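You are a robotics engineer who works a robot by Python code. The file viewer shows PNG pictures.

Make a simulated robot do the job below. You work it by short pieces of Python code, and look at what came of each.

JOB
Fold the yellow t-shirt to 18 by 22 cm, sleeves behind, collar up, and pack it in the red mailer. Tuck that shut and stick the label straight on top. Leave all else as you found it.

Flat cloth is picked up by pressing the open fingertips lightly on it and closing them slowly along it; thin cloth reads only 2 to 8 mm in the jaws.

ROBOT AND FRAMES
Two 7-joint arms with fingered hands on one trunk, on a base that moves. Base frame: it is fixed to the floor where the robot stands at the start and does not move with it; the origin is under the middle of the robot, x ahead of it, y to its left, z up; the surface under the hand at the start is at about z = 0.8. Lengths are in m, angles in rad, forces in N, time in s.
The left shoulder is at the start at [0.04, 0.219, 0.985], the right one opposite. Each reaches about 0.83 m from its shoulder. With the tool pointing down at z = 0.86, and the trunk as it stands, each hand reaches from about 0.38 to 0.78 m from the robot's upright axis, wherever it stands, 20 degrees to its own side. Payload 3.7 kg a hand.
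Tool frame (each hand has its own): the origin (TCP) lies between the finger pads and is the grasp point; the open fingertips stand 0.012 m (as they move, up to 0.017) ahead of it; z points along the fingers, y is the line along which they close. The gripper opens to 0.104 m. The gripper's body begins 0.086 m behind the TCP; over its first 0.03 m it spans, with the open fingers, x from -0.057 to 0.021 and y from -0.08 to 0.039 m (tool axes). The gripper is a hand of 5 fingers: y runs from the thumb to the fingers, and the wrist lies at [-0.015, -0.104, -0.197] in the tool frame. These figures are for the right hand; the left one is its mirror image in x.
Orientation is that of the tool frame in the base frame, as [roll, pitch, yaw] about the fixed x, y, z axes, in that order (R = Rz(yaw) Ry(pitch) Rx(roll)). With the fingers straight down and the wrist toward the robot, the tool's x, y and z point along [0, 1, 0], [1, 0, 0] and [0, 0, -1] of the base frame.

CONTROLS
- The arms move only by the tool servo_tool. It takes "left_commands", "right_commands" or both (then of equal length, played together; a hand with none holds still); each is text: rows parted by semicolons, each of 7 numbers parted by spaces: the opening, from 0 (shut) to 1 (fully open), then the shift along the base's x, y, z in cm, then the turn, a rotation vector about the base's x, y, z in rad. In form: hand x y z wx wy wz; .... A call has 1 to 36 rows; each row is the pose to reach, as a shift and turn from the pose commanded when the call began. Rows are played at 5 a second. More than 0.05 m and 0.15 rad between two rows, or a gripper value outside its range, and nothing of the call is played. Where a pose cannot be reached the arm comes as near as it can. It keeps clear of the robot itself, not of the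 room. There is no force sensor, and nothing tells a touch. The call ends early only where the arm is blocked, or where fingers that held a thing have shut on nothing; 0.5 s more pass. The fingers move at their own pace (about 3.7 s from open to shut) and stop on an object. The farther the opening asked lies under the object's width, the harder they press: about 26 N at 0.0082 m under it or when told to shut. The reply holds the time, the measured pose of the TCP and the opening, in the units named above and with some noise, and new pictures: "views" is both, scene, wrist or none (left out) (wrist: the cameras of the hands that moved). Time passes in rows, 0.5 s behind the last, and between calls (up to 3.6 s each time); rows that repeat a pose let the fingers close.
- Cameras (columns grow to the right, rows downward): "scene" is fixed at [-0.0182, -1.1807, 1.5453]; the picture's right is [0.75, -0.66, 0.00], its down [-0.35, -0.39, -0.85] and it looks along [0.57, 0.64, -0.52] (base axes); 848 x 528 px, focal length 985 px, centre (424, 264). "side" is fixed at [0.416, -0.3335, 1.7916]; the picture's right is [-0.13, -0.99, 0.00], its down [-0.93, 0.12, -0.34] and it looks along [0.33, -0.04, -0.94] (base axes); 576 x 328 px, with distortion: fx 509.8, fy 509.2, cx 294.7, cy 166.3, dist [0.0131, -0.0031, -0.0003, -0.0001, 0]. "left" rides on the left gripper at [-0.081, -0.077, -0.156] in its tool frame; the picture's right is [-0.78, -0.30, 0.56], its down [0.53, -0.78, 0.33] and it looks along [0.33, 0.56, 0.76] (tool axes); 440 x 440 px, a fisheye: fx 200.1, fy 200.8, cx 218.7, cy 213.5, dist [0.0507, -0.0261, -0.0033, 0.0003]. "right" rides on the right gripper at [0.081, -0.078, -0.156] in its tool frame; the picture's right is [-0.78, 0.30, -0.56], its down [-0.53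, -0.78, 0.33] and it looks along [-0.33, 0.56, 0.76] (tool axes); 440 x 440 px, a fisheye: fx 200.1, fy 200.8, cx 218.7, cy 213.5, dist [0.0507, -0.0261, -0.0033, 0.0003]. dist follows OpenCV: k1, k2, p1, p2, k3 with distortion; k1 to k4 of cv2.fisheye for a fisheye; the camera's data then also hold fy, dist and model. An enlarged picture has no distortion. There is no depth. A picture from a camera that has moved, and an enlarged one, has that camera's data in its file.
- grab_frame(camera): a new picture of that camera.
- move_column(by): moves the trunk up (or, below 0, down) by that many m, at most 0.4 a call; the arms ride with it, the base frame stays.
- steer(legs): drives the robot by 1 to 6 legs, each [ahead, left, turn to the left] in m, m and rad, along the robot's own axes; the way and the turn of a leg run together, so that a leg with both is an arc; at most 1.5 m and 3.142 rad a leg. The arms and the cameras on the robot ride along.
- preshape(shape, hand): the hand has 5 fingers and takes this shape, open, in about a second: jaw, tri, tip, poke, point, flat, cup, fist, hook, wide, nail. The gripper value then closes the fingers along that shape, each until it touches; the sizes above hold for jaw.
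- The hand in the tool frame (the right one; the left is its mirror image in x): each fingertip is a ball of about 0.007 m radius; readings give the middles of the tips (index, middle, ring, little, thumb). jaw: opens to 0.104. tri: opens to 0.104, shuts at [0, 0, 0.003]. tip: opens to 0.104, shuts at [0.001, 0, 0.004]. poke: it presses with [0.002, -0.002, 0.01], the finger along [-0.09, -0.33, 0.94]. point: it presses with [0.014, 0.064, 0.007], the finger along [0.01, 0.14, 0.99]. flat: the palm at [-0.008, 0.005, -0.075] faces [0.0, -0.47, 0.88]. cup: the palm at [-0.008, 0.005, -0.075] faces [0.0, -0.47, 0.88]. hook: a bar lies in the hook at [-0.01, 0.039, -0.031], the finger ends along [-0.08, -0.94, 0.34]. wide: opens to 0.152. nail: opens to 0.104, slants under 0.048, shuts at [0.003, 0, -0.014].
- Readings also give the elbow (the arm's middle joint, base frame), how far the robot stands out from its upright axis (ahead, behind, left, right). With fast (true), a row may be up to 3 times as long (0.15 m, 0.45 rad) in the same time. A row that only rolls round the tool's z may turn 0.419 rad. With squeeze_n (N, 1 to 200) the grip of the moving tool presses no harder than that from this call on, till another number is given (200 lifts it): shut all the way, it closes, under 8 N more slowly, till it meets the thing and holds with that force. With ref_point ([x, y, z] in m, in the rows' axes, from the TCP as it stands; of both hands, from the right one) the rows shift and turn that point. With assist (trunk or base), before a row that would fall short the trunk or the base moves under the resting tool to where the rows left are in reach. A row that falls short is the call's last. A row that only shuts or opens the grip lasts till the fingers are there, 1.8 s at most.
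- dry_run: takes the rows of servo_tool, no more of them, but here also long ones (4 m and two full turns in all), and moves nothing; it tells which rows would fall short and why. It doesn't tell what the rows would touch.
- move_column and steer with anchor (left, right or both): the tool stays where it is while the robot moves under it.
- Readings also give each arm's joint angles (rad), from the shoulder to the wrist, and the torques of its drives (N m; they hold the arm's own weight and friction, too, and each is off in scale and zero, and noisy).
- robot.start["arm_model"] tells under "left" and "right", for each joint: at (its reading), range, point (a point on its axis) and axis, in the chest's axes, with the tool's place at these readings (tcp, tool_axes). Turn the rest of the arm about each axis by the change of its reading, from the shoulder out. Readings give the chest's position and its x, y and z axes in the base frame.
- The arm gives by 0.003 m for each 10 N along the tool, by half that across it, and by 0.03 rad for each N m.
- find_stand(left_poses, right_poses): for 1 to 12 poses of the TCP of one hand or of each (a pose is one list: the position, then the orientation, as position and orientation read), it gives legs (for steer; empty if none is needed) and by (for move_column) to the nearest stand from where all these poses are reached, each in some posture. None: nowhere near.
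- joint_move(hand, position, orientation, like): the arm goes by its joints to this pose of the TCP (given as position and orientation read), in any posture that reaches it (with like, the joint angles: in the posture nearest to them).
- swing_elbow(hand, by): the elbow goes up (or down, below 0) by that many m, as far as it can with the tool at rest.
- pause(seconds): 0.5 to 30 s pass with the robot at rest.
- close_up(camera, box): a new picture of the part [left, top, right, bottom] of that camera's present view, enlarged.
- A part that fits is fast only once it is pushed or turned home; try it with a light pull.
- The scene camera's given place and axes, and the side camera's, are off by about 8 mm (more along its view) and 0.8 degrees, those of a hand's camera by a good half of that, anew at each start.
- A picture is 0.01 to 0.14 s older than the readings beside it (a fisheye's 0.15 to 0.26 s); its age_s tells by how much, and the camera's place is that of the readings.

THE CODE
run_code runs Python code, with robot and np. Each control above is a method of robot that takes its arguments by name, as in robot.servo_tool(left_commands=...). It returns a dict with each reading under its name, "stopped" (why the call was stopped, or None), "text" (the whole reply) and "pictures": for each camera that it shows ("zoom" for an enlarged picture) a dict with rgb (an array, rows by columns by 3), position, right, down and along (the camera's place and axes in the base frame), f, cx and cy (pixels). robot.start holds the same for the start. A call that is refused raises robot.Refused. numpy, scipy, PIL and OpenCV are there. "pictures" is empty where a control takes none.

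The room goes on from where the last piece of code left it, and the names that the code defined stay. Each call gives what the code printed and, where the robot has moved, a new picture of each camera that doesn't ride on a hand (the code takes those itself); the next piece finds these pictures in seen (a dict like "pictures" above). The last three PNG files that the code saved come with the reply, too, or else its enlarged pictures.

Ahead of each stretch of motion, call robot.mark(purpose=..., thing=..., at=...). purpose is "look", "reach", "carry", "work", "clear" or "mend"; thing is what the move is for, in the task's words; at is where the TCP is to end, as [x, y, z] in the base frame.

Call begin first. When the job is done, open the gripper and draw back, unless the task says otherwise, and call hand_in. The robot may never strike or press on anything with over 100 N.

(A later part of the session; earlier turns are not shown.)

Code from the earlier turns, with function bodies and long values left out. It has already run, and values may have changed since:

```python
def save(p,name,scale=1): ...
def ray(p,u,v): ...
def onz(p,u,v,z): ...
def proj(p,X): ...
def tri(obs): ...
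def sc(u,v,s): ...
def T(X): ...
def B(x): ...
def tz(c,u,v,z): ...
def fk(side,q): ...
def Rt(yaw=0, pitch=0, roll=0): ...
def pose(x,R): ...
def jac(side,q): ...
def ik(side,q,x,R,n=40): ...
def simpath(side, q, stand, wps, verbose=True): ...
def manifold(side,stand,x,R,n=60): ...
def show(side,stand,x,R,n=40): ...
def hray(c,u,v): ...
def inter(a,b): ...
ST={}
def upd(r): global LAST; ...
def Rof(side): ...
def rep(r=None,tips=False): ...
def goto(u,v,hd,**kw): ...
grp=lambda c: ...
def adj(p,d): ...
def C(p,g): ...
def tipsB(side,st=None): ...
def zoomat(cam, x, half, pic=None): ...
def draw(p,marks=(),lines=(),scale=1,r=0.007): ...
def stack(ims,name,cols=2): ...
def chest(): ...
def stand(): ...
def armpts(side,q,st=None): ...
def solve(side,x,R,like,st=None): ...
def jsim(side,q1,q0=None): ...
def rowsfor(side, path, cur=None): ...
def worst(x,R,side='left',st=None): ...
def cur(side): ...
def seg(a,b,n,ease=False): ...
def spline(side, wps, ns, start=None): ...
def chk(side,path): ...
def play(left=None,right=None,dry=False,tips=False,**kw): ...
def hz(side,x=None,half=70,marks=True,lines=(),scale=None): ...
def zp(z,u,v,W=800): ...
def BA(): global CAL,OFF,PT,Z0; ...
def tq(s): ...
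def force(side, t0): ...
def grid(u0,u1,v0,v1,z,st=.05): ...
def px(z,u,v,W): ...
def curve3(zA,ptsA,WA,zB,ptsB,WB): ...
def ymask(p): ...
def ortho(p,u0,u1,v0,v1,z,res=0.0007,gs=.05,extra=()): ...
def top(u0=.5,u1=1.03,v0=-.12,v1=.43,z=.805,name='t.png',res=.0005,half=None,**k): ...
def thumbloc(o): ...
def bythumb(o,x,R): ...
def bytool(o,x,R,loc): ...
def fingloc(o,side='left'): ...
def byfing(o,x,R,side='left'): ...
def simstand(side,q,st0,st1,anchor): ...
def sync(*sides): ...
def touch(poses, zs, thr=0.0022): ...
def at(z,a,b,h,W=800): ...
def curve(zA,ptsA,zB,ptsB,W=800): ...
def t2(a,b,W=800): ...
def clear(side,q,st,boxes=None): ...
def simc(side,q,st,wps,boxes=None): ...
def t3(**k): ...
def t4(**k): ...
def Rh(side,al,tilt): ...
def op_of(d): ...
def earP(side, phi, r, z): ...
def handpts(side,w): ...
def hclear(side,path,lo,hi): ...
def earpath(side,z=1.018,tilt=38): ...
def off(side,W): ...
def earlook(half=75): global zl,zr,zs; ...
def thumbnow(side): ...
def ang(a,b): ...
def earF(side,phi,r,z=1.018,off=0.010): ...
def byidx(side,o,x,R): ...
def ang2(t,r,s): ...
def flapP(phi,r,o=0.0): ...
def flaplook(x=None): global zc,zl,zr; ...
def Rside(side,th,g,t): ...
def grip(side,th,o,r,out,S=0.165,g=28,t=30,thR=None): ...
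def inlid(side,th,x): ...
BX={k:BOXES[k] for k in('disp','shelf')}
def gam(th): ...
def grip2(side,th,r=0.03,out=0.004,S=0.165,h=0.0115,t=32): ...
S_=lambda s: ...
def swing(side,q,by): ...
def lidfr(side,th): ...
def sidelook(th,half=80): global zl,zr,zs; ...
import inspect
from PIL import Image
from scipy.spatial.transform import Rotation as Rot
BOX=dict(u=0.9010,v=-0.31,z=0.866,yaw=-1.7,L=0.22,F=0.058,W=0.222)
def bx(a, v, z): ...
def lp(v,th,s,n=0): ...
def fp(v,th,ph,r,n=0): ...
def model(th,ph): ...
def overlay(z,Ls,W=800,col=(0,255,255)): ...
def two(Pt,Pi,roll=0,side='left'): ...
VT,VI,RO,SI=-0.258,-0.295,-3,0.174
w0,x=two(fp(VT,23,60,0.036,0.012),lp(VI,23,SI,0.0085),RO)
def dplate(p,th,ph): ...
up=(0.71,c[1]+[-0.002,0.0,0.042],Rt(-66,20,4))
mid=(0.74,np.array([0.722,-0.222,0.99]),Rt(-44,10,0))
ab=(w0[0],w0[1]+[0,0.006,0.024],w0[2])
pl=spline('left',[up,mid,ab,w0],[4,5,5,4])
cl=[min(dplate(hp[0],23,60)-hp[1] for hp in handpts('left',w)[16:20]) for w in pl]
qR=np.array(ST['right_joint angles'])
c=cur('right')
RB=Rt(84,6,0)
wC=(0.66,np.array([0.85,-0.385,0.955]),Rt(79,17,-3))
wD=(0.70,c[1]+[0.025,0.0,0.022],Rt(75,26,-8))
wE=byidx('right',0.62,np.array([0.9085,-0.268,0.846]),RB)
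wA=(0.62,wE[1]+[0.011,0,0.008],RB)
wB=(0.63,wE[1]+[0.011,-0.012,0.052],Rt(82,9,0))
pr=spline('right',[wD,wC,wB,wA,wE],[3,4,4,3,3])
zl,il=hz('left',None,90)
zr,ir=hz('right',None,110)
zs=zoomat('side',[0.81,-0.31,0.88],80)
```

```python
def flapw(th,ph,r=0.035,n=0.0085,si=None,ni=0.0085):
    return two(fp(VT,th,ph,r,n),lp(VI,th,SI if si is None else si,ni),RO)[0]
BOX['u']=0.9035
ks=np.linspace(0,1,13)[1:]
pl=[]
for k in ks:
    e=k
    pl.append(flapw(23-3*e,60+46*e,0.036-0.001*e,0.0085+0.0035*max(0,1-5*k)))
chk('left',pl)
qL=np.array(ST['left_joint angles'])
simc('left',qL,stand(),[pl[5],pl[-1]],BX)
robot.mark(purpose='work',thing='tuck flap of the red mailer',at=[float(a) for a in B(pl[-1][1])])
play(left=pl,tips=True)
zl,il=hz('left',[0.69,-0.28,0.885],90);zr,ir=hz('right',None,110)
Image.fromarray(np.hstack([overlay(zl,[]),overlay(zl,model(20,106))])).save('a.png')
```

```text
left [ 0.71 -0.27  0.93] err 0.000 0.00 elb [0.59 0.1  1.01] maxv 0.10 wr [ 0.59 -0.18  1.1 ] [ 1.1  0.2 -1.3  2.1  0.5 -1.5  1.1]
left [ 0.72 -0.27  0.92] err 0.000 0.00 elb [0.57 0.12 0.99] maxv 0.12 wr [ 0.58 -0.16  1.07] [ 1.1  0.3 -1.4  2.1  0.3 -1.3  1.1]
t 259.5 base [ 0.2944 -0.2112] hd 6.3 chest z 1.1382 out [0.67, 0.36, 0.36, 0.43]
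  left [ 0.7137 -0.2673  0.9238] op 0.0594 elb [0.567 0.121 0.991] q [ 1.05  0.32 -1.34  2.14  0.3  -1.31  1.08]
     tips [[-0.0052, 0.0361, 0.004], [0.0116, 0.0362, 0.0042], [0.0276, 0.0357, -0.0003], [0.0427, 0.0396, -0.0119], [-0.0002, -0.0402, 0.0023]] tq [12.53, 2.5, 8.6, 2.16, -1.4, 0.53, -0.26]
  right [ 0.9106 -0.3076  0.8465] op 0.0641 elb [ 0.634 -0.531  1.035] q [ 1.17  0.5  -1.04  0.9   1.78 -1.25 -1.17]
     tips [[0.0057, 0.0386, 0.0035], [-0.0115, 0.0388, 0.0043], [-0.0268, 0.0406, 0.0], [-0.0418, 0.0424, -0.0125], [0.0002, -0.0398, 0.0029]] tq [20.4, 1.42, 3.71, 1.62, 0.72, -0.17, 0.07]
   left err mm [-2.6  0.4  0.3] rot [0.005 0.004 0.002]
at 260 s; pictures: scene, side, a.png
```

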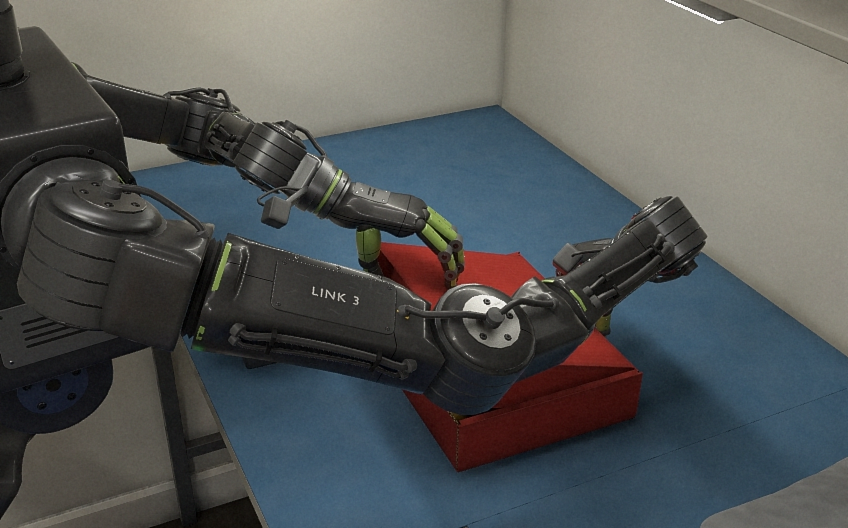

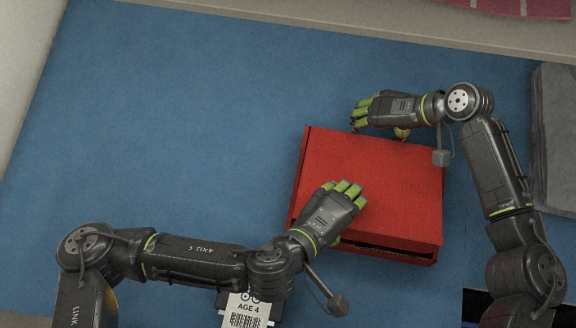

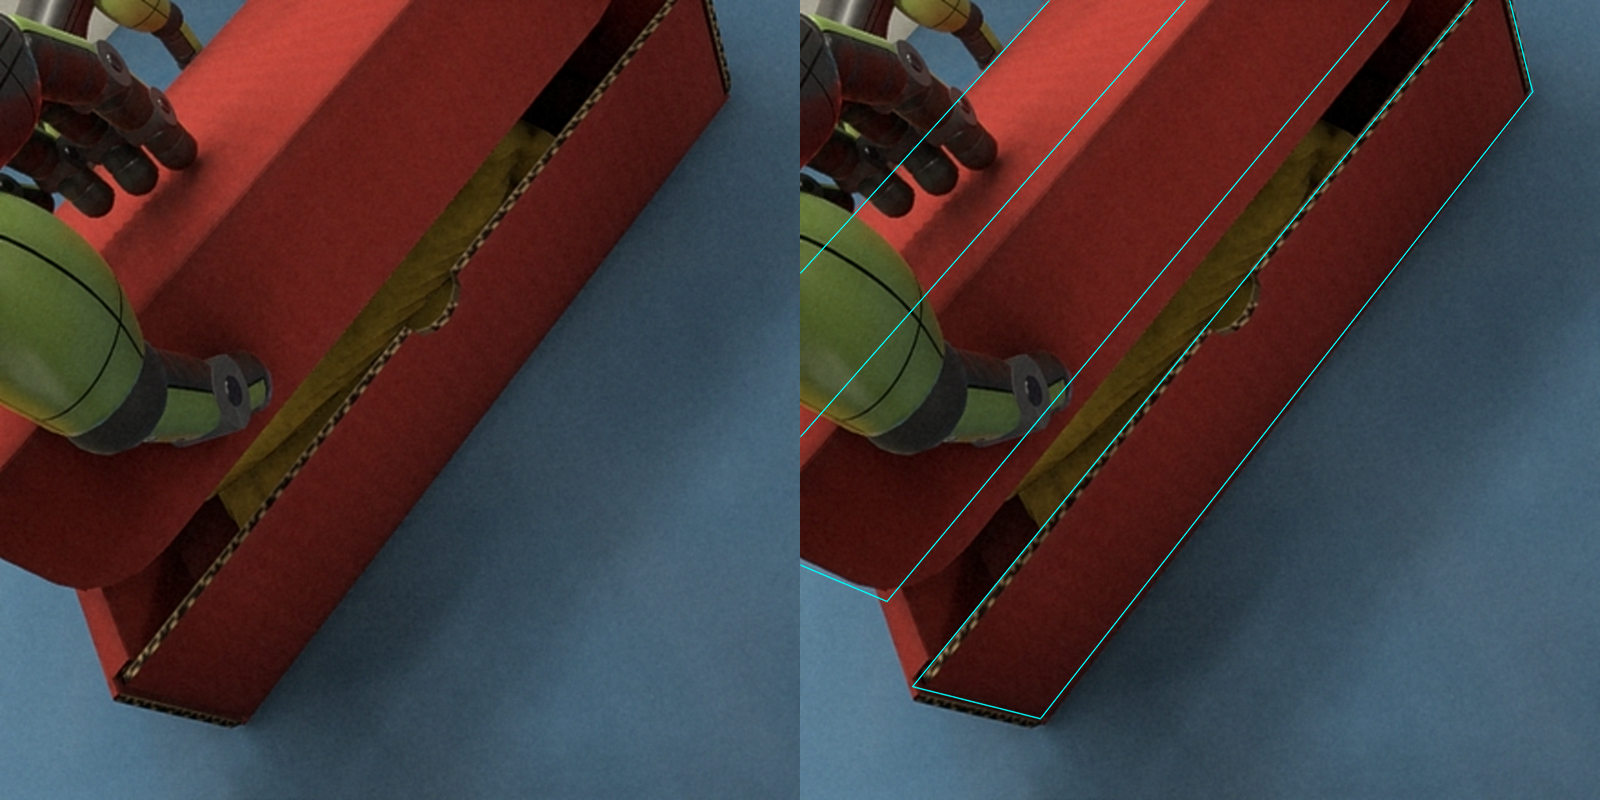

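```python
def ray(z,a,b,W=800):
    s=W/z['rgb'].shape[1]
    c=(a+.5)/s-.5;r=(b+.5)/s-.5
    d=np.array(z['along'])+np.array(z['right'])*(c-z['cx'])/z['f']+np.array(z['down'])*(r-z['cy'])/z['f']
    return T(np.array(z['position'])),T(d/np.linalg.norm(d))
def hit(z,a,b,axis,val,W=800):
    p,d=ray(z,a,b,W); return p+d*(val-p[axis])/d[axis]
print('cam',np.round(T(np.array(zl['position'])),3))
for nm,pts in [('wall bottom',[(245,724),(727,93),(480,425)]),]:
    for a,b in pts: print(nm,np.round(hit(zl,a,b,2,0.802),4))
for a,b in [(128,675),(300,465),(500,215),(672,5)]:
    print('wall top',[np.round(hit(zl,a,b,2,z),4) for z in (0.866,0.863)])
for a,b in [(215,492),(355,320),(520,120)]:
    print('tip',[np.round(hit(zl,a,b,2,z),4) for z in (0.880,0.884)])
for a,b in [(220,232),(420,5)]:
    print('crease',[np.round(hit(zl,a,b,2,z),4) for z in (0.938,0.942)])
print(thumbnow('left') if 'thumbnow' in globals() else '')
zs=zoomat('side',[0.70,-0.39,0.88],45); Image.fromarray(np.vstack([overlay(zs,[],1000),overlay(zs,model(20,98),1000)])).save('b.png')
```

```text
cam [ 0.562 -0.268  1.041]
wall bottom [ 0.6834 -0.1621  0.802 ]
wall bottom [ 0.6785 -0.4442  0.802 ]
wall bottom [ 0.6795 -0.2871  0.802 ]
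wall top [array([ 0.684 , -0.1671,  0.866 ]), array([ 0.6861, -0.1654,  0.863 ])]
wall top [array([ 0.6816, -0.2411,  0.866 ]), array([ 0.6836, -0.2407,  0.863 ])]
wall top [array([ 0.6796, -0.3372,  0.866 ]), array([ 0.6817, -0.3384,  0.863 ])]
wall top [array([ 0.6767, -0.4272,  0.866 ]), array([ 0.6787, -0.43  ,  0.863 ])]
tip [array([ 0.688 , -0.2204,  0.88  ]), array([ 0.6849, -0.2215,  0.884 ])]
tip [array([ 0.6868, -0.2833,  0.88  ]), array([ 0.6837, -0.2829,  0.884 ])]
tip [array([ 0.6845, -0.3632,  0.88  ]), array([ 0.6815, -0.3609,  0.884 ])]
crease [array([ 0.6895, -0.2755,  0.938 ]), array([ 0.6846, -0.2752,  0.942 ])]
crease [array([ 0.6866, -0.3546,  0.938 ]), array([ 0.6818, -0.3512,  0.942 ])]
[ 0.6818 -0.2496  0.9069]
at 260 s; pictures: b.png
```

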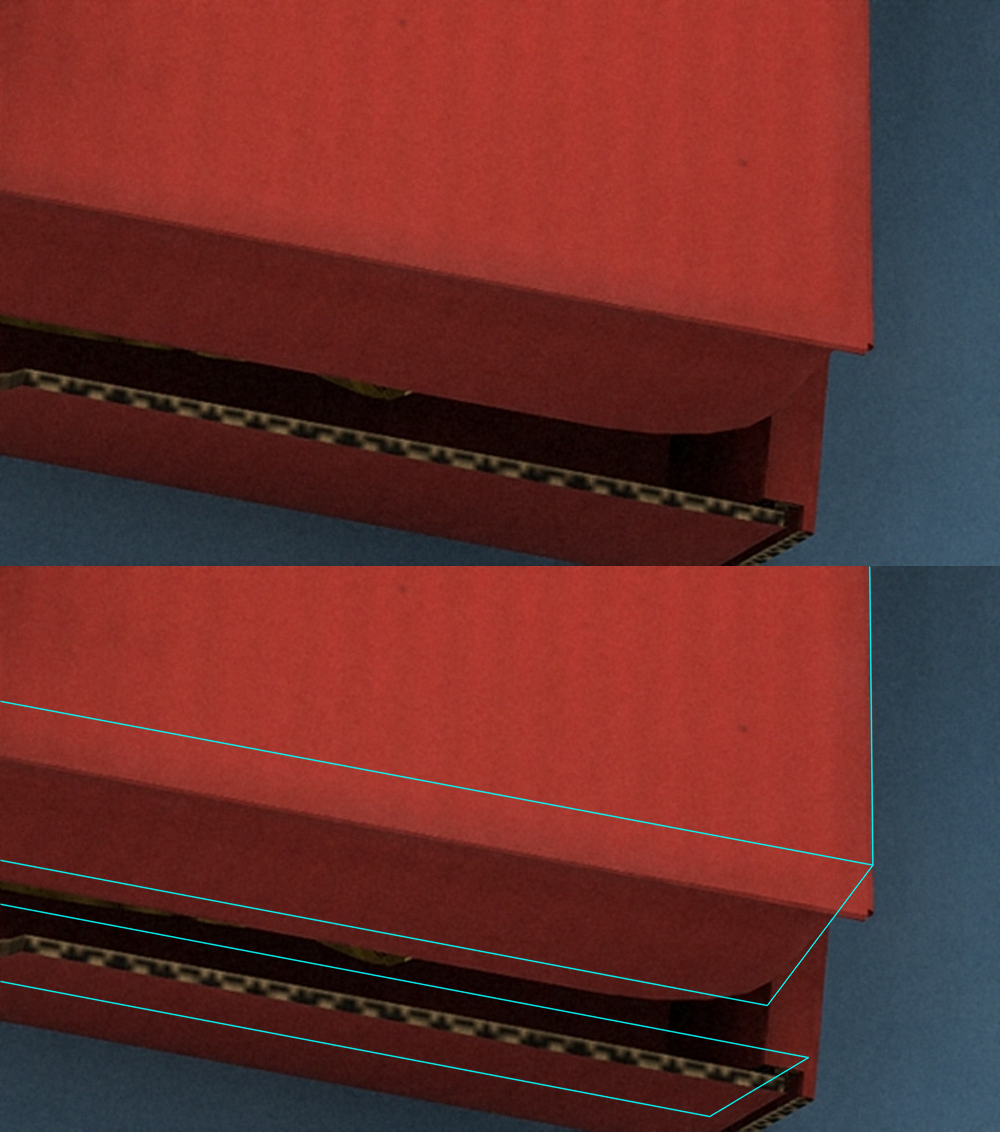

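```python
t0=fp(VT,20,106,0.035,0.0085); print(np.round(t0,4))
pl=[]
for k in np.linspace(0,1,7)[1:]:
    th=20-6.5*k
    t=t0+np.array([-0.003*k**2,0,-0.0245*k])
    w,x=two(t,lp(VI,th,SI,0.0085),RO); pl.append(w)
print(x,np.round(t,4))
chk('left',pl)
play(left=pl,tips=True)
zl,il=hz('left',[0.69,-0.28,0.875],90)
Image.fromarray(overlay(zl,[])).save('a.png')
zs=zoomat('side',[0.70,-0.39,0.88],45); Image.fromarray(overlay(zs,[],1000)).save('b.png')
```

```text
[ 0.6875 -0.2516  0.9069]
[-30.99  27.2    0.55] [ 0.6845 -0.2516  0.8824]
t 261.5 base [ 0.2944 -0.2112] hd 6.3 chest z 1.1382 out [0.67, 0.36, 0.38, 0.43]
  left [ 0.7092 -0.2668  0.9019] op 0.058 elb [0.547 0.135 0.97 ] q [ 0.97  0.37 -1.4   2.16  0.11 -1.19  1.12]
     tips [[-0.0052, 0.0361, 0.004], [0.0116, 0.0362, 0.0042], [0.0267, 0.0365, -0.0004], [0.0426, 0.0383, -0.012], [-0.0001, -0.037, 0.0031]] tq [11.6, 2.04, 7.48, 3.08, -1.17, 0.54, -0.23]
  right [ 0.9105 -0.3086  0.8464] op 0.0627 elb [ 0.633 -0.531  1.036] q [ 1.17  0.5  -1.04  0.89  1.78 -1.25 -1.18]
     tips [[0.0064, 0.0361, 0.0042], [-0.0108, 0.0387, 0.0035], [-0.0268, 0.0406, 0.0], [-0.0418, 0.0424, -0.0125], [-0.0004, -0.0381, 0.003]] tq [19.79, 1.76, 3.55, 2.1, 0.86, 0.12, 0.09]
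   left err mm [-2.2  0.7  0. ] rot [0.002 0.004 0.001]
at 262 s; pictures: scene, side, a.png, b.png
```

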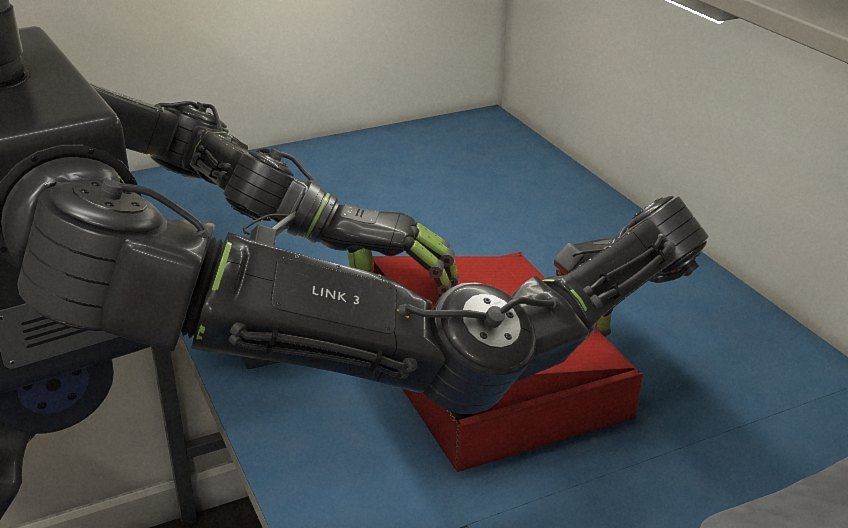

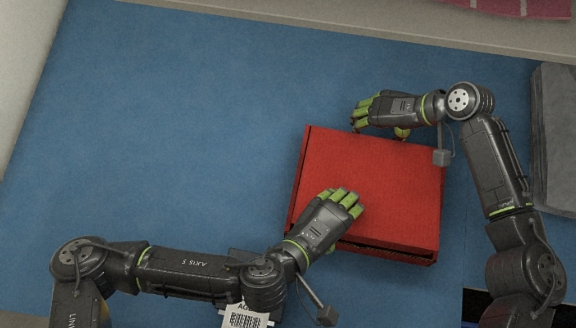

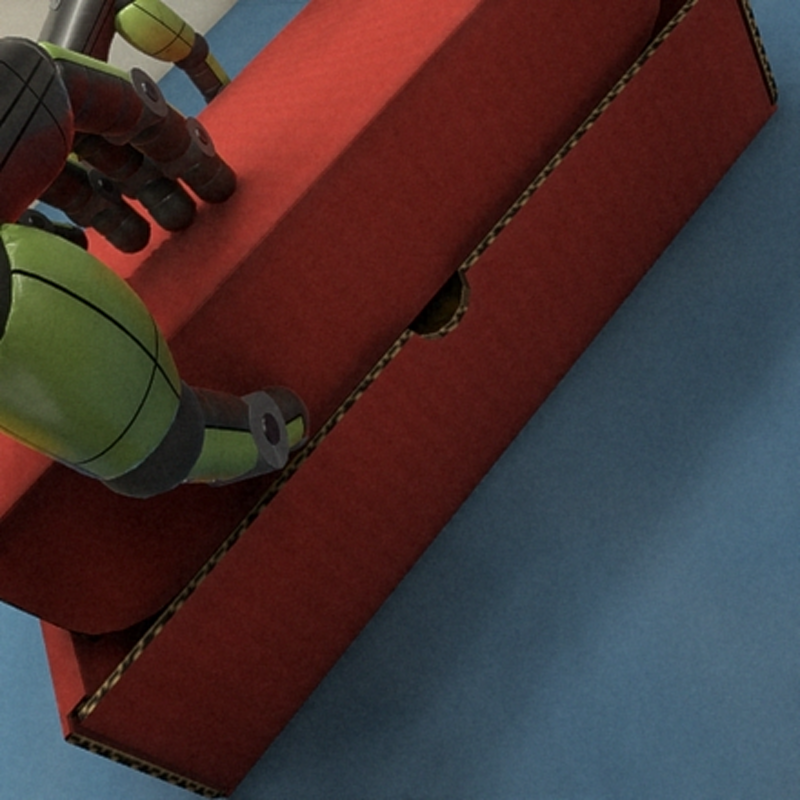

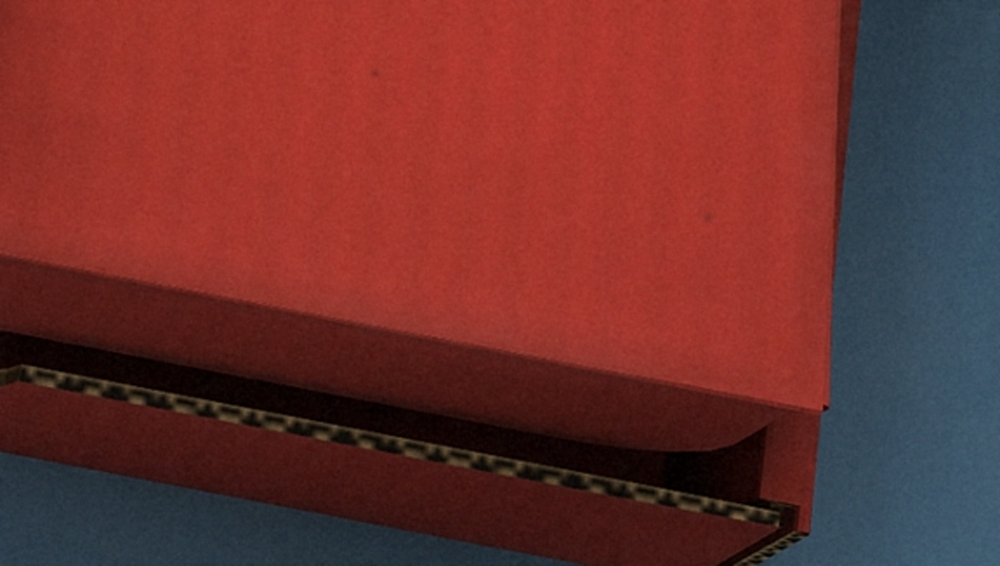

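```python
a=byidx('left',0.70,lp(VI,12.5,SI,0.0085),Rt(-29,19,RO))
b=byidx('left',0.74,lp(VI,7,SI,0.0085),Rt(-29,15,RO))
cE=byidx('left',0.74,lp(VI,0,SI,0.0075),Rt(-29,13,RO))
pl=spline('left',[a,b,cE],[4,4,6])
chk('left',pl)
for w in pl:
    hp=handpts('left',w); print(np.round(hp[0][0],4),np.round(hp[16][0],4))
simc('left',np.array(ST['left_joint angles']),stand(),[a,b,cE],BX)
robot.mark(purpose='work',thing='lid of the red mailer',at=[float(a_) for a_ in B(cE[1])])
play(left=pl,tips=True)
zl,il=hz('left',[0.69,-0.28,0.865],90)
Image.fromarray(overlay(zl,[])).save('a.png')
zs=zoomat('side',[0.79,-0.31,0.87],100); Image.fromarray(overlay(zs,[],1200)).save('b.png')
zc=zoomat('scene',[0.79,-0.42,0.85],130); Image.fromarray(overlay(zc,[],1000)).save('c.png')
```

```text
[ 0.7367 -0.2902  0.9147] [ 0.6791 -0.2492  0.8824]
[ 0.7366 -0.2902  0.9142] [ 0.6742 -0.2472  0.8827]
[ 0.7364 -0.2902  0.9133] [ 0.6698 -0.2455  0.8832]
[ 0.736 -0.29   0.912] [ 0.6661 -0.2444  0.884 ]
[ 0.735  -0.29    0.9098] [ 0.6634 -0.2434  0.8828]
[ 0.734  -0.2899  0.9056] [ 0.6609 -0.2425  0.8797]
[ 0.7331 -0.2899  0.9004] [ 0.6588 -0.2418  0.8758]
[ 0.7324 -0.2899  0.8956] [ 0.6574 -0.2415  0.8725]
[ 0.7317 -0.2899  0.8919] [ 0.6567 -0.2414  0.8693]
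[ 0.7312 -0.2899  0.8882] [ 0.656  -0.2413  0.8661]
[ 0.7307 -0.2898  0.8845] [ 0.6554 -0.2412  0.863 ]
[ 0.7303 -0.2898  0.8808] [ 0.6549 -0.2411  0.8598]
[ 0.7301 -0.2898  0.8772] [ 0.6546 -0.2411  0.8566]
[ 0.73   -0.2898  0.8735] [ 0.6544 -0.241   0.8535]
left [ 0.7  -0.26  0.9 ] err 0.000 0.00 elb [0.56 0.12 0.98] maxv 0.13 wr [ 0.57 -0.16  1.05] [ 1.   0.3 -1.4  2.1  0.3 -1.3  1.1]
left [ 0.7  -0.26  0.89] err 0.000 0.00 elb [0.56 0.12 0.98] maxv 0.12 wr [ 0.58 -0.17  1.05] [ 1.   0.3 -1.4  2.1  0.3 -1.3  1.1]
left [ 0.69 -0.26  0.87] err 0.000 0.00 elb [0.56 0.12 0.97] maxv 0.12 wr [ 0.58 -0.17  1.03] [ 1.   0.3 -1.4  2.1  0.3 -1.3  1.1]
t 264.8 base [ 0.2944 -0.2112] hd 6.3 chest z 1.1382 out [0.67, 0.36, 0.36, 0.43]
  left [ 0.6928 -0.2623  0.8681] op 0.0753 elb [0.557 0.118 0.974] q [ 0.99  0.31 -1.4   2.1   0.34 -1.33  1.07]
     tips [[-0.006, 0.0442, 0.0045], [0.0116, 0.0453, 0.0042], [0.0277, 0.0451, -0.0001], [0.0429, 0.047, -0.0141], [0.0007, -0.0458, 0.0033]] tq [10.62, 2.5, 6.42, 3.1, 0.08, 0.02, -0.21]
  right [ 0.9103 -0.3084  0.8463] op 0.0655 elb [ 0.633 -0.532  1.035] q [ 1.17  0.5  -1.04  0.9   1.78 -1.25 -1.18]
     tips [[0.0057, 0.0389, 0.0034], [-0.0106, 0.0386, 0.0046], [-0.0268, 0.0406, 0.0], [-0.0418, 0.0424, -0.0125], [0.0003, -0.0405, 0.003]] tq [20.38, 0.94, 3.64, 1.68, 0.77, 0.19, 0.02]
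   left err mm [-0.8  0.2  1.2] rot [ 0.001 -0.007 -0.004]
at 265 s; pictures: scene, side, a.png, b.png, c.png
```

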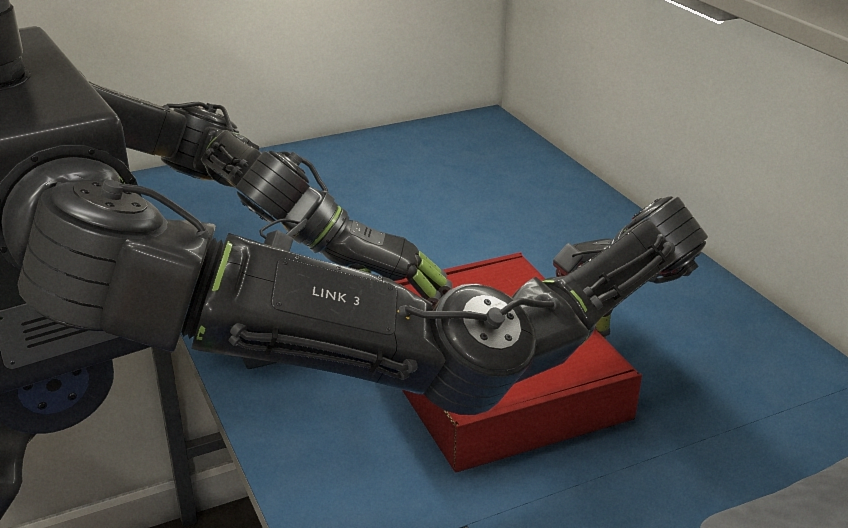

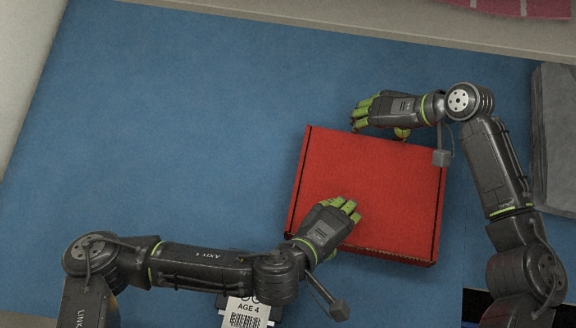

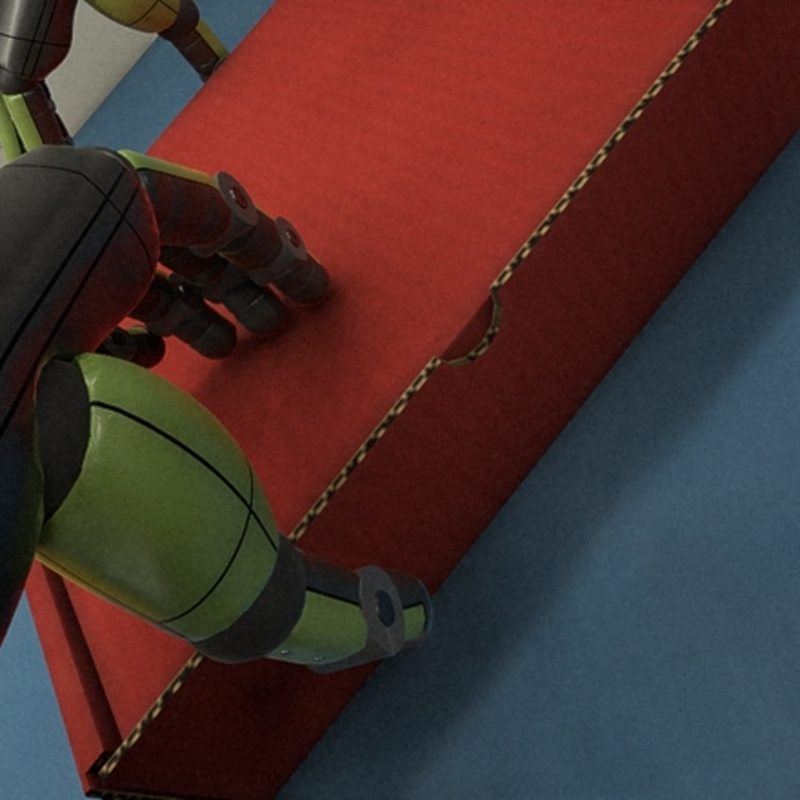

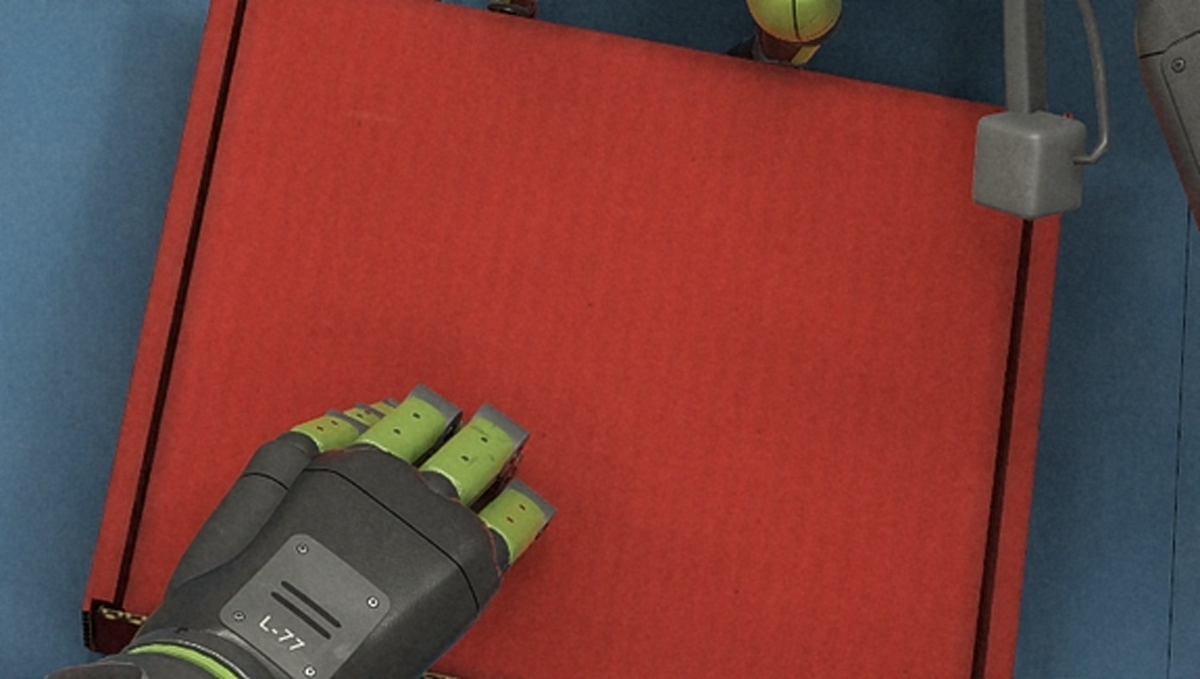

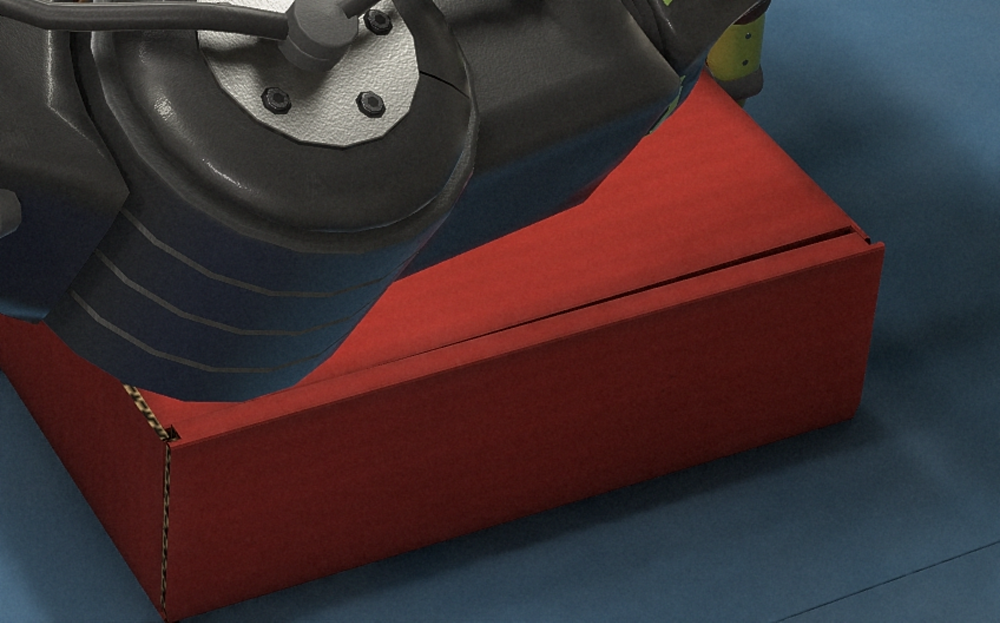

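```python
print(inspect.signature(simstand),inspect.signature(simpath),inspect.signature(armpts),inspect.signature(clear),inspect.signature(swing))
print(ST['trunk travel left (down, up)'],ST['chest position'])
am=robot.start['arm_model']['left']
print(am if not isinstance(am,dict) else {k:(v if k!='joints' else v[:2]) for k,v in am.items()})
```

```text
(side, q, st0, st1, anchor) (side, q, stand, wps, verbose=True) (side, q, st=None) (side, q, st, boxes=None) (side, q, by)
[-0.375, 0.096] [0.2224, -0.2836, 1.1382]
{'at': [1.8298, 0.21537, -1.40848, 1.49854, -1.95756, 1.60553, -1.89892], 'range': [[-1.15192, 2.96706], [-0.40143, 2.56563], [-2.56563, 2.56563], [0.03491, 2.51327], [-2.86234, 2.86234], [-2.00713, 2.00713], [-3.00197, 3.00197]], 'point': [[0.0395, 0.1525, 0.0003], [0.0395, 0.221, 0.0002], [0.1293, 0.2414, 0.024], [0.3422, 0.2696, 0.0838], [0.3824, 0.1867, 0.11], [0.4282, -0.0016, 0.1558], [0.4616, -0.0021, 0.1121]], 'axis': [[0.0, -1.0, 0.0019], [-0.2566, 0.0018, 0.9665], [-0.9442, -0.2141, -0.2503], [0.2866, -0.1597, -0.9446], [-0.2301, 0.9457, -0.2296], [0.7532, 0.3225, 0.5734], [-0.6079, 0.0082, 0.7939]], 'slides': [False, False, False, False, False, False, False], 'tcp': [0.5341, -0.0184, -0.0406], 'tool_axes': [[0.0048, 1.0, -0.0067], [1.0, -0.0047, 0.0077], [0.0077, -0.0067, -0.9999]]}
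at 265 s; pictures: none, as the robot has not moved
```

```python
BX['box']=([0.678,-0.452,0.8],[0.905,-0.162,0.868])
qL=np.array(ST['left_joint angles']);qR=np.array(ST['right_joint angles'])
st0=stand()
liftL=(0.6,np.array([0.675,-0.235,0.965]),Rt(-18,35,0))
def W(o,x,*a): return (o,np.array(x,float),Rt(*a))
def getq(r):
    return r
r=simc('left',qL,st0,[liftL],BX); print(type(r), r)
```

```text
left [ 0.68 -0.24  0.96] err 0.000 0.00 elb [0.56 0.11 0.97] maxv 0.12 wr [ 0.49 -0.16  1.07] [ 1.   0.3 -1.5  2.4 -0.1 -1.7  1.2]
<class 'numpy.ndarray'> [ 0.9944  0.2777 -1.4533  2.3975 -0.1391 -1.6906  1.2295]
at 265 s; pictures: none, as the robot has not moved
```

```python
liftL=W(0.6,[0.70,-0.245,0.955],-24,20,0)
q1=simc('left',qL,st0,[liftL],BX)
liftR=W(0.4,[0.915,-0.36,0.94],80,15,0)
q1r=simc('right',qR,st0,[W(0.62,[0.92,-0.312,0.87],84,6,0),liftR],BX)
for st in [(0.08,-0.211,6.3,1.138),(0.10,-0.22,15,1.138),(0.08,-0.22,0,1.138)]:
    print('STAND',st)
    q=simc('left',q1,st,[W(0.4,[0.46,-0.17,0.93],-10,50,0),W(0.3,[0.455,-0.117,0.88],-3,75,0),W(0.3,[0.504,-0.12,0.876],-3,75,0),W(0,[0.535,-0.122,0.945],-3,45,0),W(0,[0.65,-0.22,0.99],-3,45,0),W(0,[0.77,-0.31,0.97],-1.3,45,0),W(0,[0.745,-0.31,0.885],-1.3,50,0)],BX)
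```

```text
left [ 0.7  -0.24  0.96] err 0.000 0.00 elb [0.58 0.11 1.01] maxv 0.12 wr [ 0.55 -0.16  1.1 ] [ 1.1  0.3 -1.3  2.2  0.3 -1.6  1.1]
right [ 0.92 -0.31  0.87] err 0.000 0.00 elb [ 0.64 -0.53  1.05] maxv -0.53 wr [ 0.92 -0.44  1.06] [ 1.2  0.5 -1.   0.9  1.8 -1.3 -1.2]
right [ 0.92 -0.36  0.94] err 0.000 0.00 elb [ 0.62 -0.58  1.06] maxv -0.55 wr [ 0.9  -0.51  1.1 ] [ 1.2  0.7 -0.9  1.   1.9 -1.3 -1.1]
STAND (0.08, -0.211, 6.3, 1.138)
left [ 0.46 -0.17  0.93] err 0.000 0.00 elb [0.29 0.17 0.94] maxv 0.17 wr [ 0.25 -0.12  0.98] [ 0.8  0.5 -1.7  2.4 -0.7 -1.6  1.4]
left [ 0.46 -0.12  0.88] err 0.000 0.00 elb [0.24 0.19 0.92] maxv 0.19 wr [ 0.24 -0.09  0.83] [ 0.7  0.6 -1.9  2.  -1.4 -1.7  1.8]
left [ 0.5  -0.12  0.88] err 0.000 0.00 elb [0.26 0.18 0.93] maxv 0.19 wr [ 0.29 -0.09  0.83] [ 0.7  0.5 -1.8  1.9 -1.4 -1.6  1.9]
left [ 0.54 -0.12  0.94] err 0.000 0.00 elb [0.31 0.2  0.99] maxv 0.20 wr [ 0.32 -0.1   1.01] [ 1.   0.6 -1.5  2.3 -0.4 -1.5  1.4]
left [ 0.65 -0.22  0.99] err 0.000 0.00 elb [0.38 0.09 1.01] maxv 0.18 wr [ 0.44 -0.19  1.06] [ 1.2  0.2 -1.4  1.8 -0.2 -1.4  1.4]
left [ 0.77 -0.31  0.97] err 0.000 0.00 elb [ 0.39 -0.05  1.04] maxv 0.07 wr [ 0.56 -0.29  1.04] [ 1.2 -0.2 -1.4  0.9 -0.2 -1.   1.5]
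left [ 0.74 -0.31  0.88] err 0.000 0.00 elb [ 0.37 -0.05  0.99] maxv -0.05 wr [ 0.53 -0.29  0.93] [ 1.1 -0.2 -1.5  0.9 -0.5 -1.   1.7]
      close: {'disp': (0.036, 'fore'), 'box': (0.049, 'cuff')}
STAND (0.1, -0.22, 15, 1.138)
left [ 0.46 -0.17  0.93] err 0.000 0.00 elb [0.26 0.17 0.94] maxv 0.17 wr [ 0.25 -0.12  0.98] [ 0.8  0.4 -1.7  2.4 -0.7 -1.5  1.4]
left [ 0.46 -0.12  0.88] err 0.000 0.00 elb [0.21 0.19 0.91] maxv 0.19 wr [ 0.24 -0.09  0.83] [ 0.7  0.5 -1.9  2.  -1.5 -1.5  1.8]
left [ 0.5  -0.12  0.88] err 0.000 0.00 elb [0.23 0.18 0.92] maxv 0.18 wr [ 0.29 -0.09  0.83] [ 0.7  0.5 -1.8  1.9 -1.4 -1.5  1.9]
left [ 0.54 -0.12  0.94] err 0.000 0.00 elb [0.28 0.19 0.97] maxv 0.19 wr [ 0.32 -0.1   1.01] [ 1.   0.5 -1.5  2.3 -0.4 -1.4  1.4]
left [ 0.65 -0.22  0.99] err 0.000 0.00 elb [0.36 0.08 1.01] maxv 0.17 wr [ 0.44 -0.19  1.06] [ 1.1  0.1 -1.4  1.8 -0.2 -1.3  1.3]
left [ 0.77 -0.31  0.97] err 0.007 0.01 elb [ 0.38 -0.06  1.04] maxv 0.07 wr [ 0.56 -0.29  1.03] [ 1.2 -0.4 -1.4  0.9 -0.3 -1.   1.5]
left [ 0.74 -0.31  0.88] err 0.000 0.00 elb [ 0.36 -0.06  0.99] maxv -0.05 wr [ 0.53 -0.29  0.93] [ 1.  -0.4 -1.6  0.8 -0.6 -1.   1.7]
      close: {'disp': (0.038, 'fore'), 'box': (0.049, 'cuff')}
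STAND (0.08, -0.22, 0, 1.138)
left [ 0.46 -0.17  0.93] err 0.000 0.00 elb [0.32 0.17 0.95] maxv 0.17 wr [ 0.25 -0.12  0.98] [ 0.8  0.6 -1.7  2.5 -0.8 -1.7  1.4]
left [ 0.46 -0.12  0.88] err 0.000 0.00 elb [0.27 0.18 0.93] maxv 0.19 wr [ 0.24 -0.09  0.83] [ 0.7  0.7 -1.9  2.1 -1.5 -1.8  1.8]
left [ 0.5  -0.12  0.88] err 0.000 0.00 elb [0.29 0.18 0.94] maxv 0.18 wr [ 0.29 -0.09  0.83] [ 0.7  0.7 -1.8  2.  -1.4 -1.7  1.9]
left [ 0.54 -0.12  0.94] err 0.000 0.00 elb [0.33 0.2  1.  ] maxv 0.20 wr [ 0.32 -0.1   1.01] [ 1.   0.7 -1.5  2.4 -0.4 -1.6  1.5]
left [ 0.65 -0.22  0.99] err 0.000 0.00 elb [0.4  0.09 1.02] maxv 0.18 wr [ 0.44 -0.19  1.06] [ 1.2  0.4 -1.4  1.9 -0.2 -1.5  1.4]
left [ 0.77 -0.31  0.97] err 0.000 0.00 elb [ 0.42 -0.03  1.04] maxv 0.08 wr [ 0.56 -0.29  1.04] [ 1.2 -0.  -1.4  1.1 -0.2 -1.1  1.5]
left [ 0.74 -0.31  0.88] err 0.000 0.00 elb [ 0.4  -0.03  0.99] maxv -0.03 wr [ 0.53 -0.29  0.93] [ 1.1 -0.  -1.5  1.1 -0.5 -1.1  1.7]
      close: {'disp': (0.031, 'fore'), 'box': (0.049, 'cuff')}
at 265 s; pictures: none, as the robot has not moved
```

```python
cL=cur('left');cR=cur('right')
pl=spline('left',[(0.72,cL[1]+[0,0,0.022],cL[2]),W(0.58,[0.695,-0.25,0.925],-26,17,-1),W(0.42,[0.70,-0.235,0.96],-22,22,0)],[4,5,6])
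pr=spline('right',[W(0.62,cR[1]+[0.010,-0.002,0.022],84,6,0),W(0.62,[0.918,-0.35,0.925],83,12,0),W(0.62,[0.89,-0.48,0.97],80,20,0)],[4,5,6])
chk('left',pl);chk('right',pr)
q1=simc('left',qL,st0,[pl[8],pl[-1]],BX);q1r=simc('right',qR,st0,[pr[8],pr[-1]],BX)
print([round(hclear('right',[w],*BX['box'])[0],3) if isinstance(hclear('right',[w],*BX['box']),tuple) else hclear('right',[w],*BX['box']) for w in pr])
```

```text
left [ 0.7  -0.25  0.92] err 0.000 0.00 elb [0.57 0.11 0.99] maxv 0.12 wr [ 0.56 -0.16  1.08] [ 1.1  0.3 -1.3  2.2  0.4 -1.5  1.1]
left [ 0.7  -0.23  0.96] err 0.000 0.00 elb [0.58 0.12 1.  ] maxv 0.12 wr [ 0.55 -0.16  1.1 ] [ 1.1  0.3 -1.3  2.3  0.3 -1.6  1.2]
right [ 0.92 -0.35  0.92] err 0.000 0.00 elb [ 0.63 -0.56  1.06] maxv -0.54 wr [ 0.92 -0.49  1.1 ] [ 1.2  0.6 -1.   0.9  1.9 -1.4 -1.2]
right [ 0.89 -0.48  0.97] err 0.000 0.00 elb [ 0.59 -0.63  1.07] maxv -0.58 wr [ 0.88 -0.65  1.12] [ 1.2  0.9 -0.8  0.9  2.1 -1.5 -1.3]
[[np.float64(-0.006)], [np.float64(-0.002)], [np.float64(0.001)], [np.float64(0.003)], [np.float64(0.003)], [np.float64(0.008)], [np.float64(0.018)], [np.float64(0.029)], [np.float64(0.038)], [np.float64(0.046)], [np.float64(0.053)], [np.float64(0.06)], [np.float64(0.068)], [np.float64(0.08)], [np.float64(0.099)]]
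at 265 s; pictures: none, as the robot has not moved
```

```python
robot.mark(purpose='clear',thing='red mailer',at=[float(a_) for a_ in B(pl[-1][1])])
play(left=pl,right=pr)
zl,il=hz('left',[0.70,-0.30,0.865],90);zr,ir=hz('right',[0.79,-0.40,0.865],110)
Image.fromarray(np.hstack([overlay(zl,[]),overlay(zr,[])])).save('a.png')
zc=zoomat('scene',[0.79,-0.42,0.85],130); Image.fromarray(overlay(zc,[],1000)).save('c.png')
```

```text
t 268.3 base [ 0.2944 -0.2112] hd 6.3 chest z 1.1384 out [0.63, 0.36, 0.37, 0.56]
  left [ 0.7    -0.2344  0.9598] op 0.0442 elb [0.576 0.122 1.009] q [ 1.12  0.31 -1.31  2.27  0.3  -1.58  1.16]
  right [ 0.8896 -0.4805  0.9706] op 0.0647 elb [ 0.585 -0.629  1.07 ] q [ 1.19  0.85 -0.78  0.91  2.03 -1.54 -1.3 ]
   left err mm [ 0.   0.6 -0.2] rot [ 0.003  0.001 -0.004]
   right err mm [-0.4 -0.5  0.6] rot [ 0.002 -0.    -0.001]
at 268 s; pictures: scene, side, a.png, c.png
```

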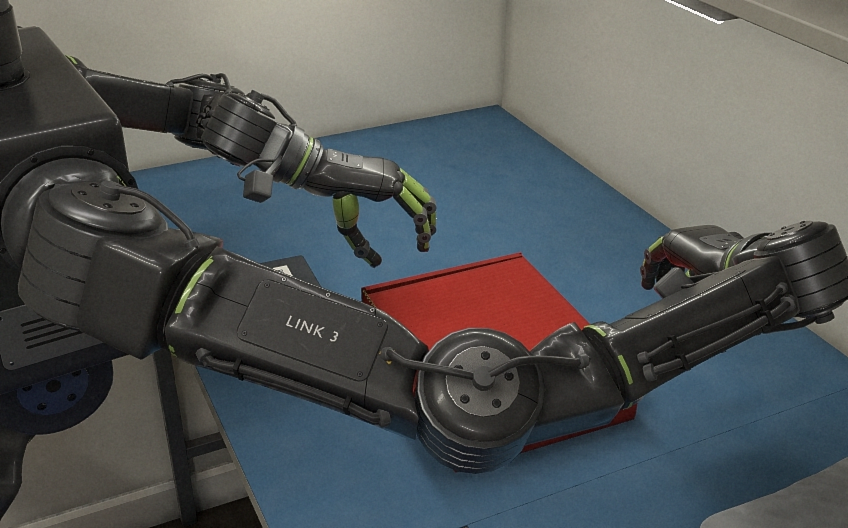

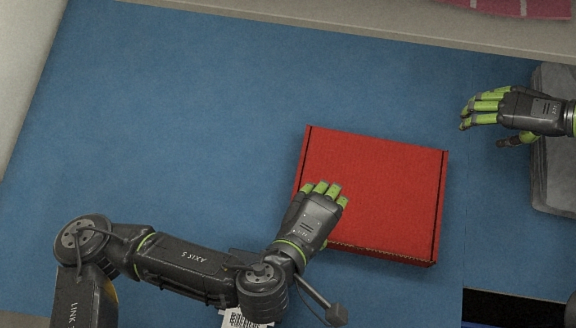

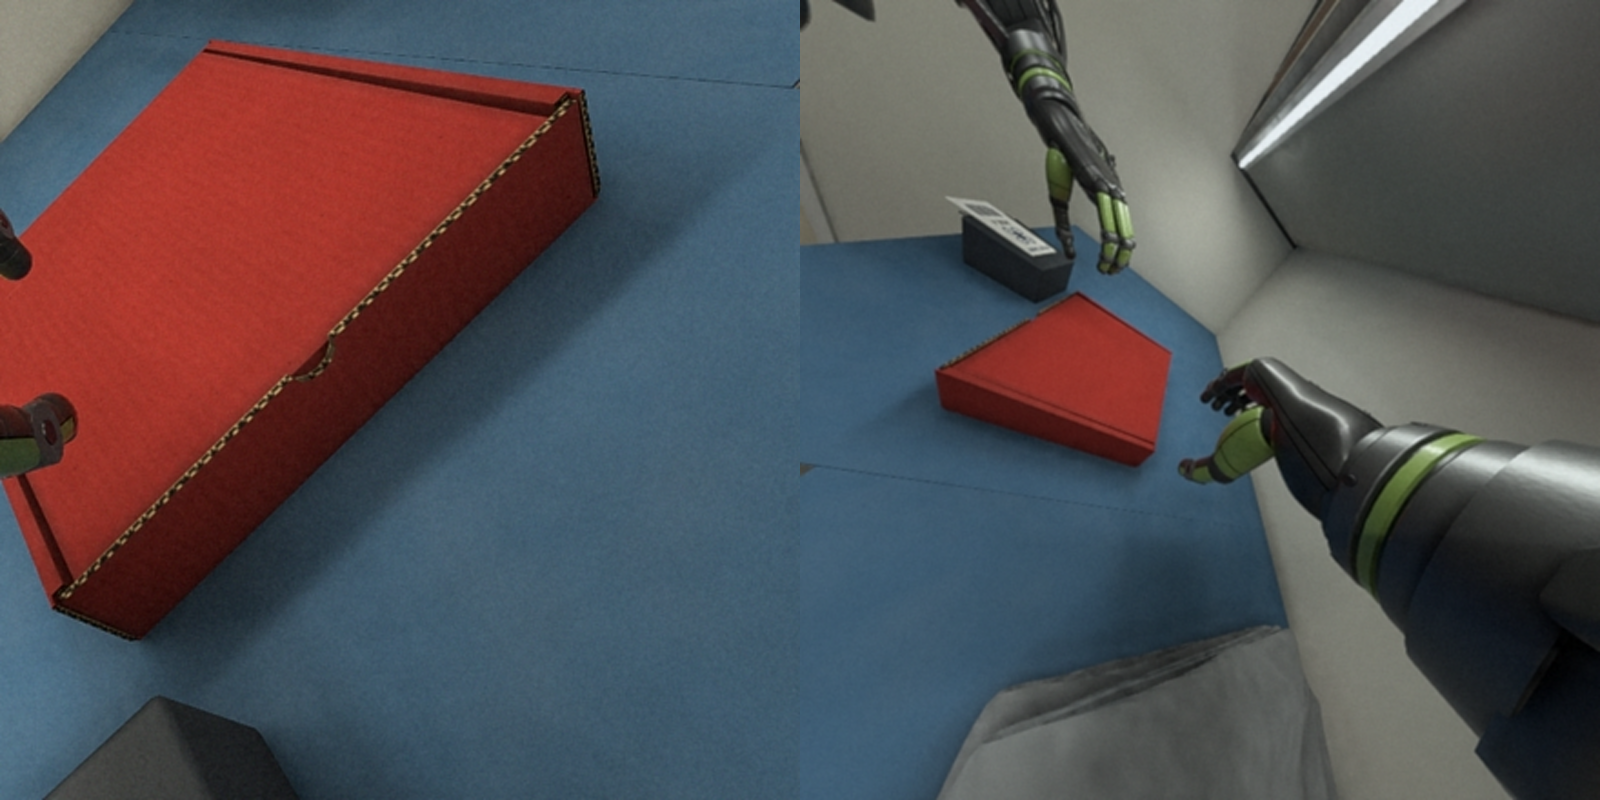

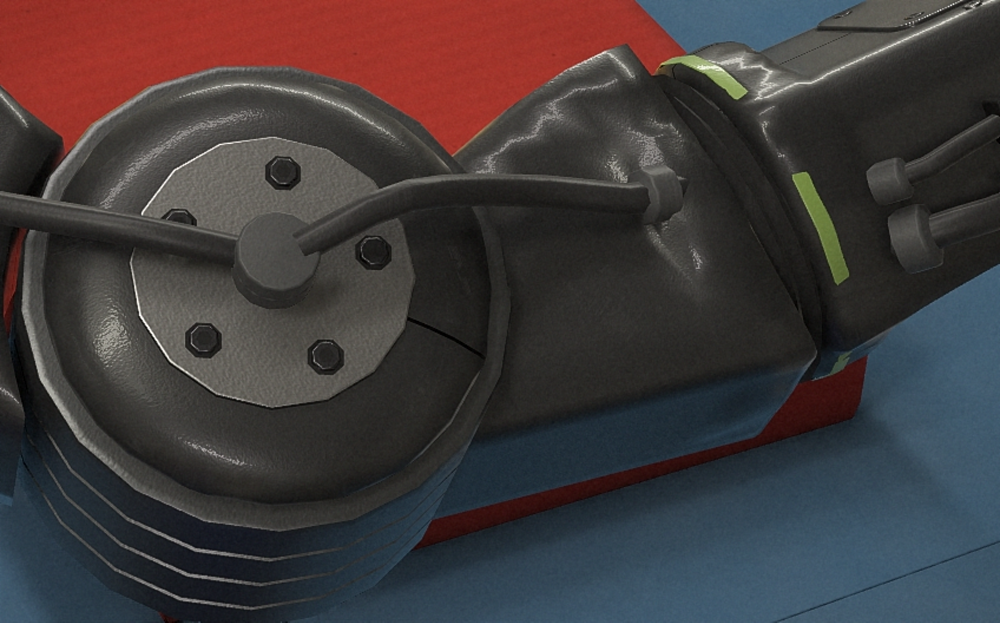

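```python
robot.mark(purpose='reach',thing='label on the dispenser',at=[float(a_) for a_ in B(np.array([0.504,-0.12,0.876]))])
r=goto(0.085,-0.211,6.3)
sync()
print(stand(), cur('left')[1],cur('right')[1])
zl,il=hz('left',[0.54,-0.12,0.87],60)
zs=zoomat('side',[0.57,-0.12,0.876],48)
zc=zoomat('scene',[0.55,-0.12,0.86],80)
Image.fromarray(overlay(zl,[])).save('a.png');Image.fromarray(overlay(zs,[],1000)).save('b.png');Image.fromarray(overlay(zc,[],1000)).save('c.png')
```

```text
leg [-0.2081104847355122, 0.023192290574858325, -0.0005329251994329876]
(np.float64(0.29439873375316), np.float64(-0.2111595736985089), np.float64(6.330534364723677), 1.1384) [ 0.7    -0.2344  0.9598] [ 0.8896 -0.4805  0.9706]
at 271 s; pictures: scene, side, a.png, b.png, c.png
```

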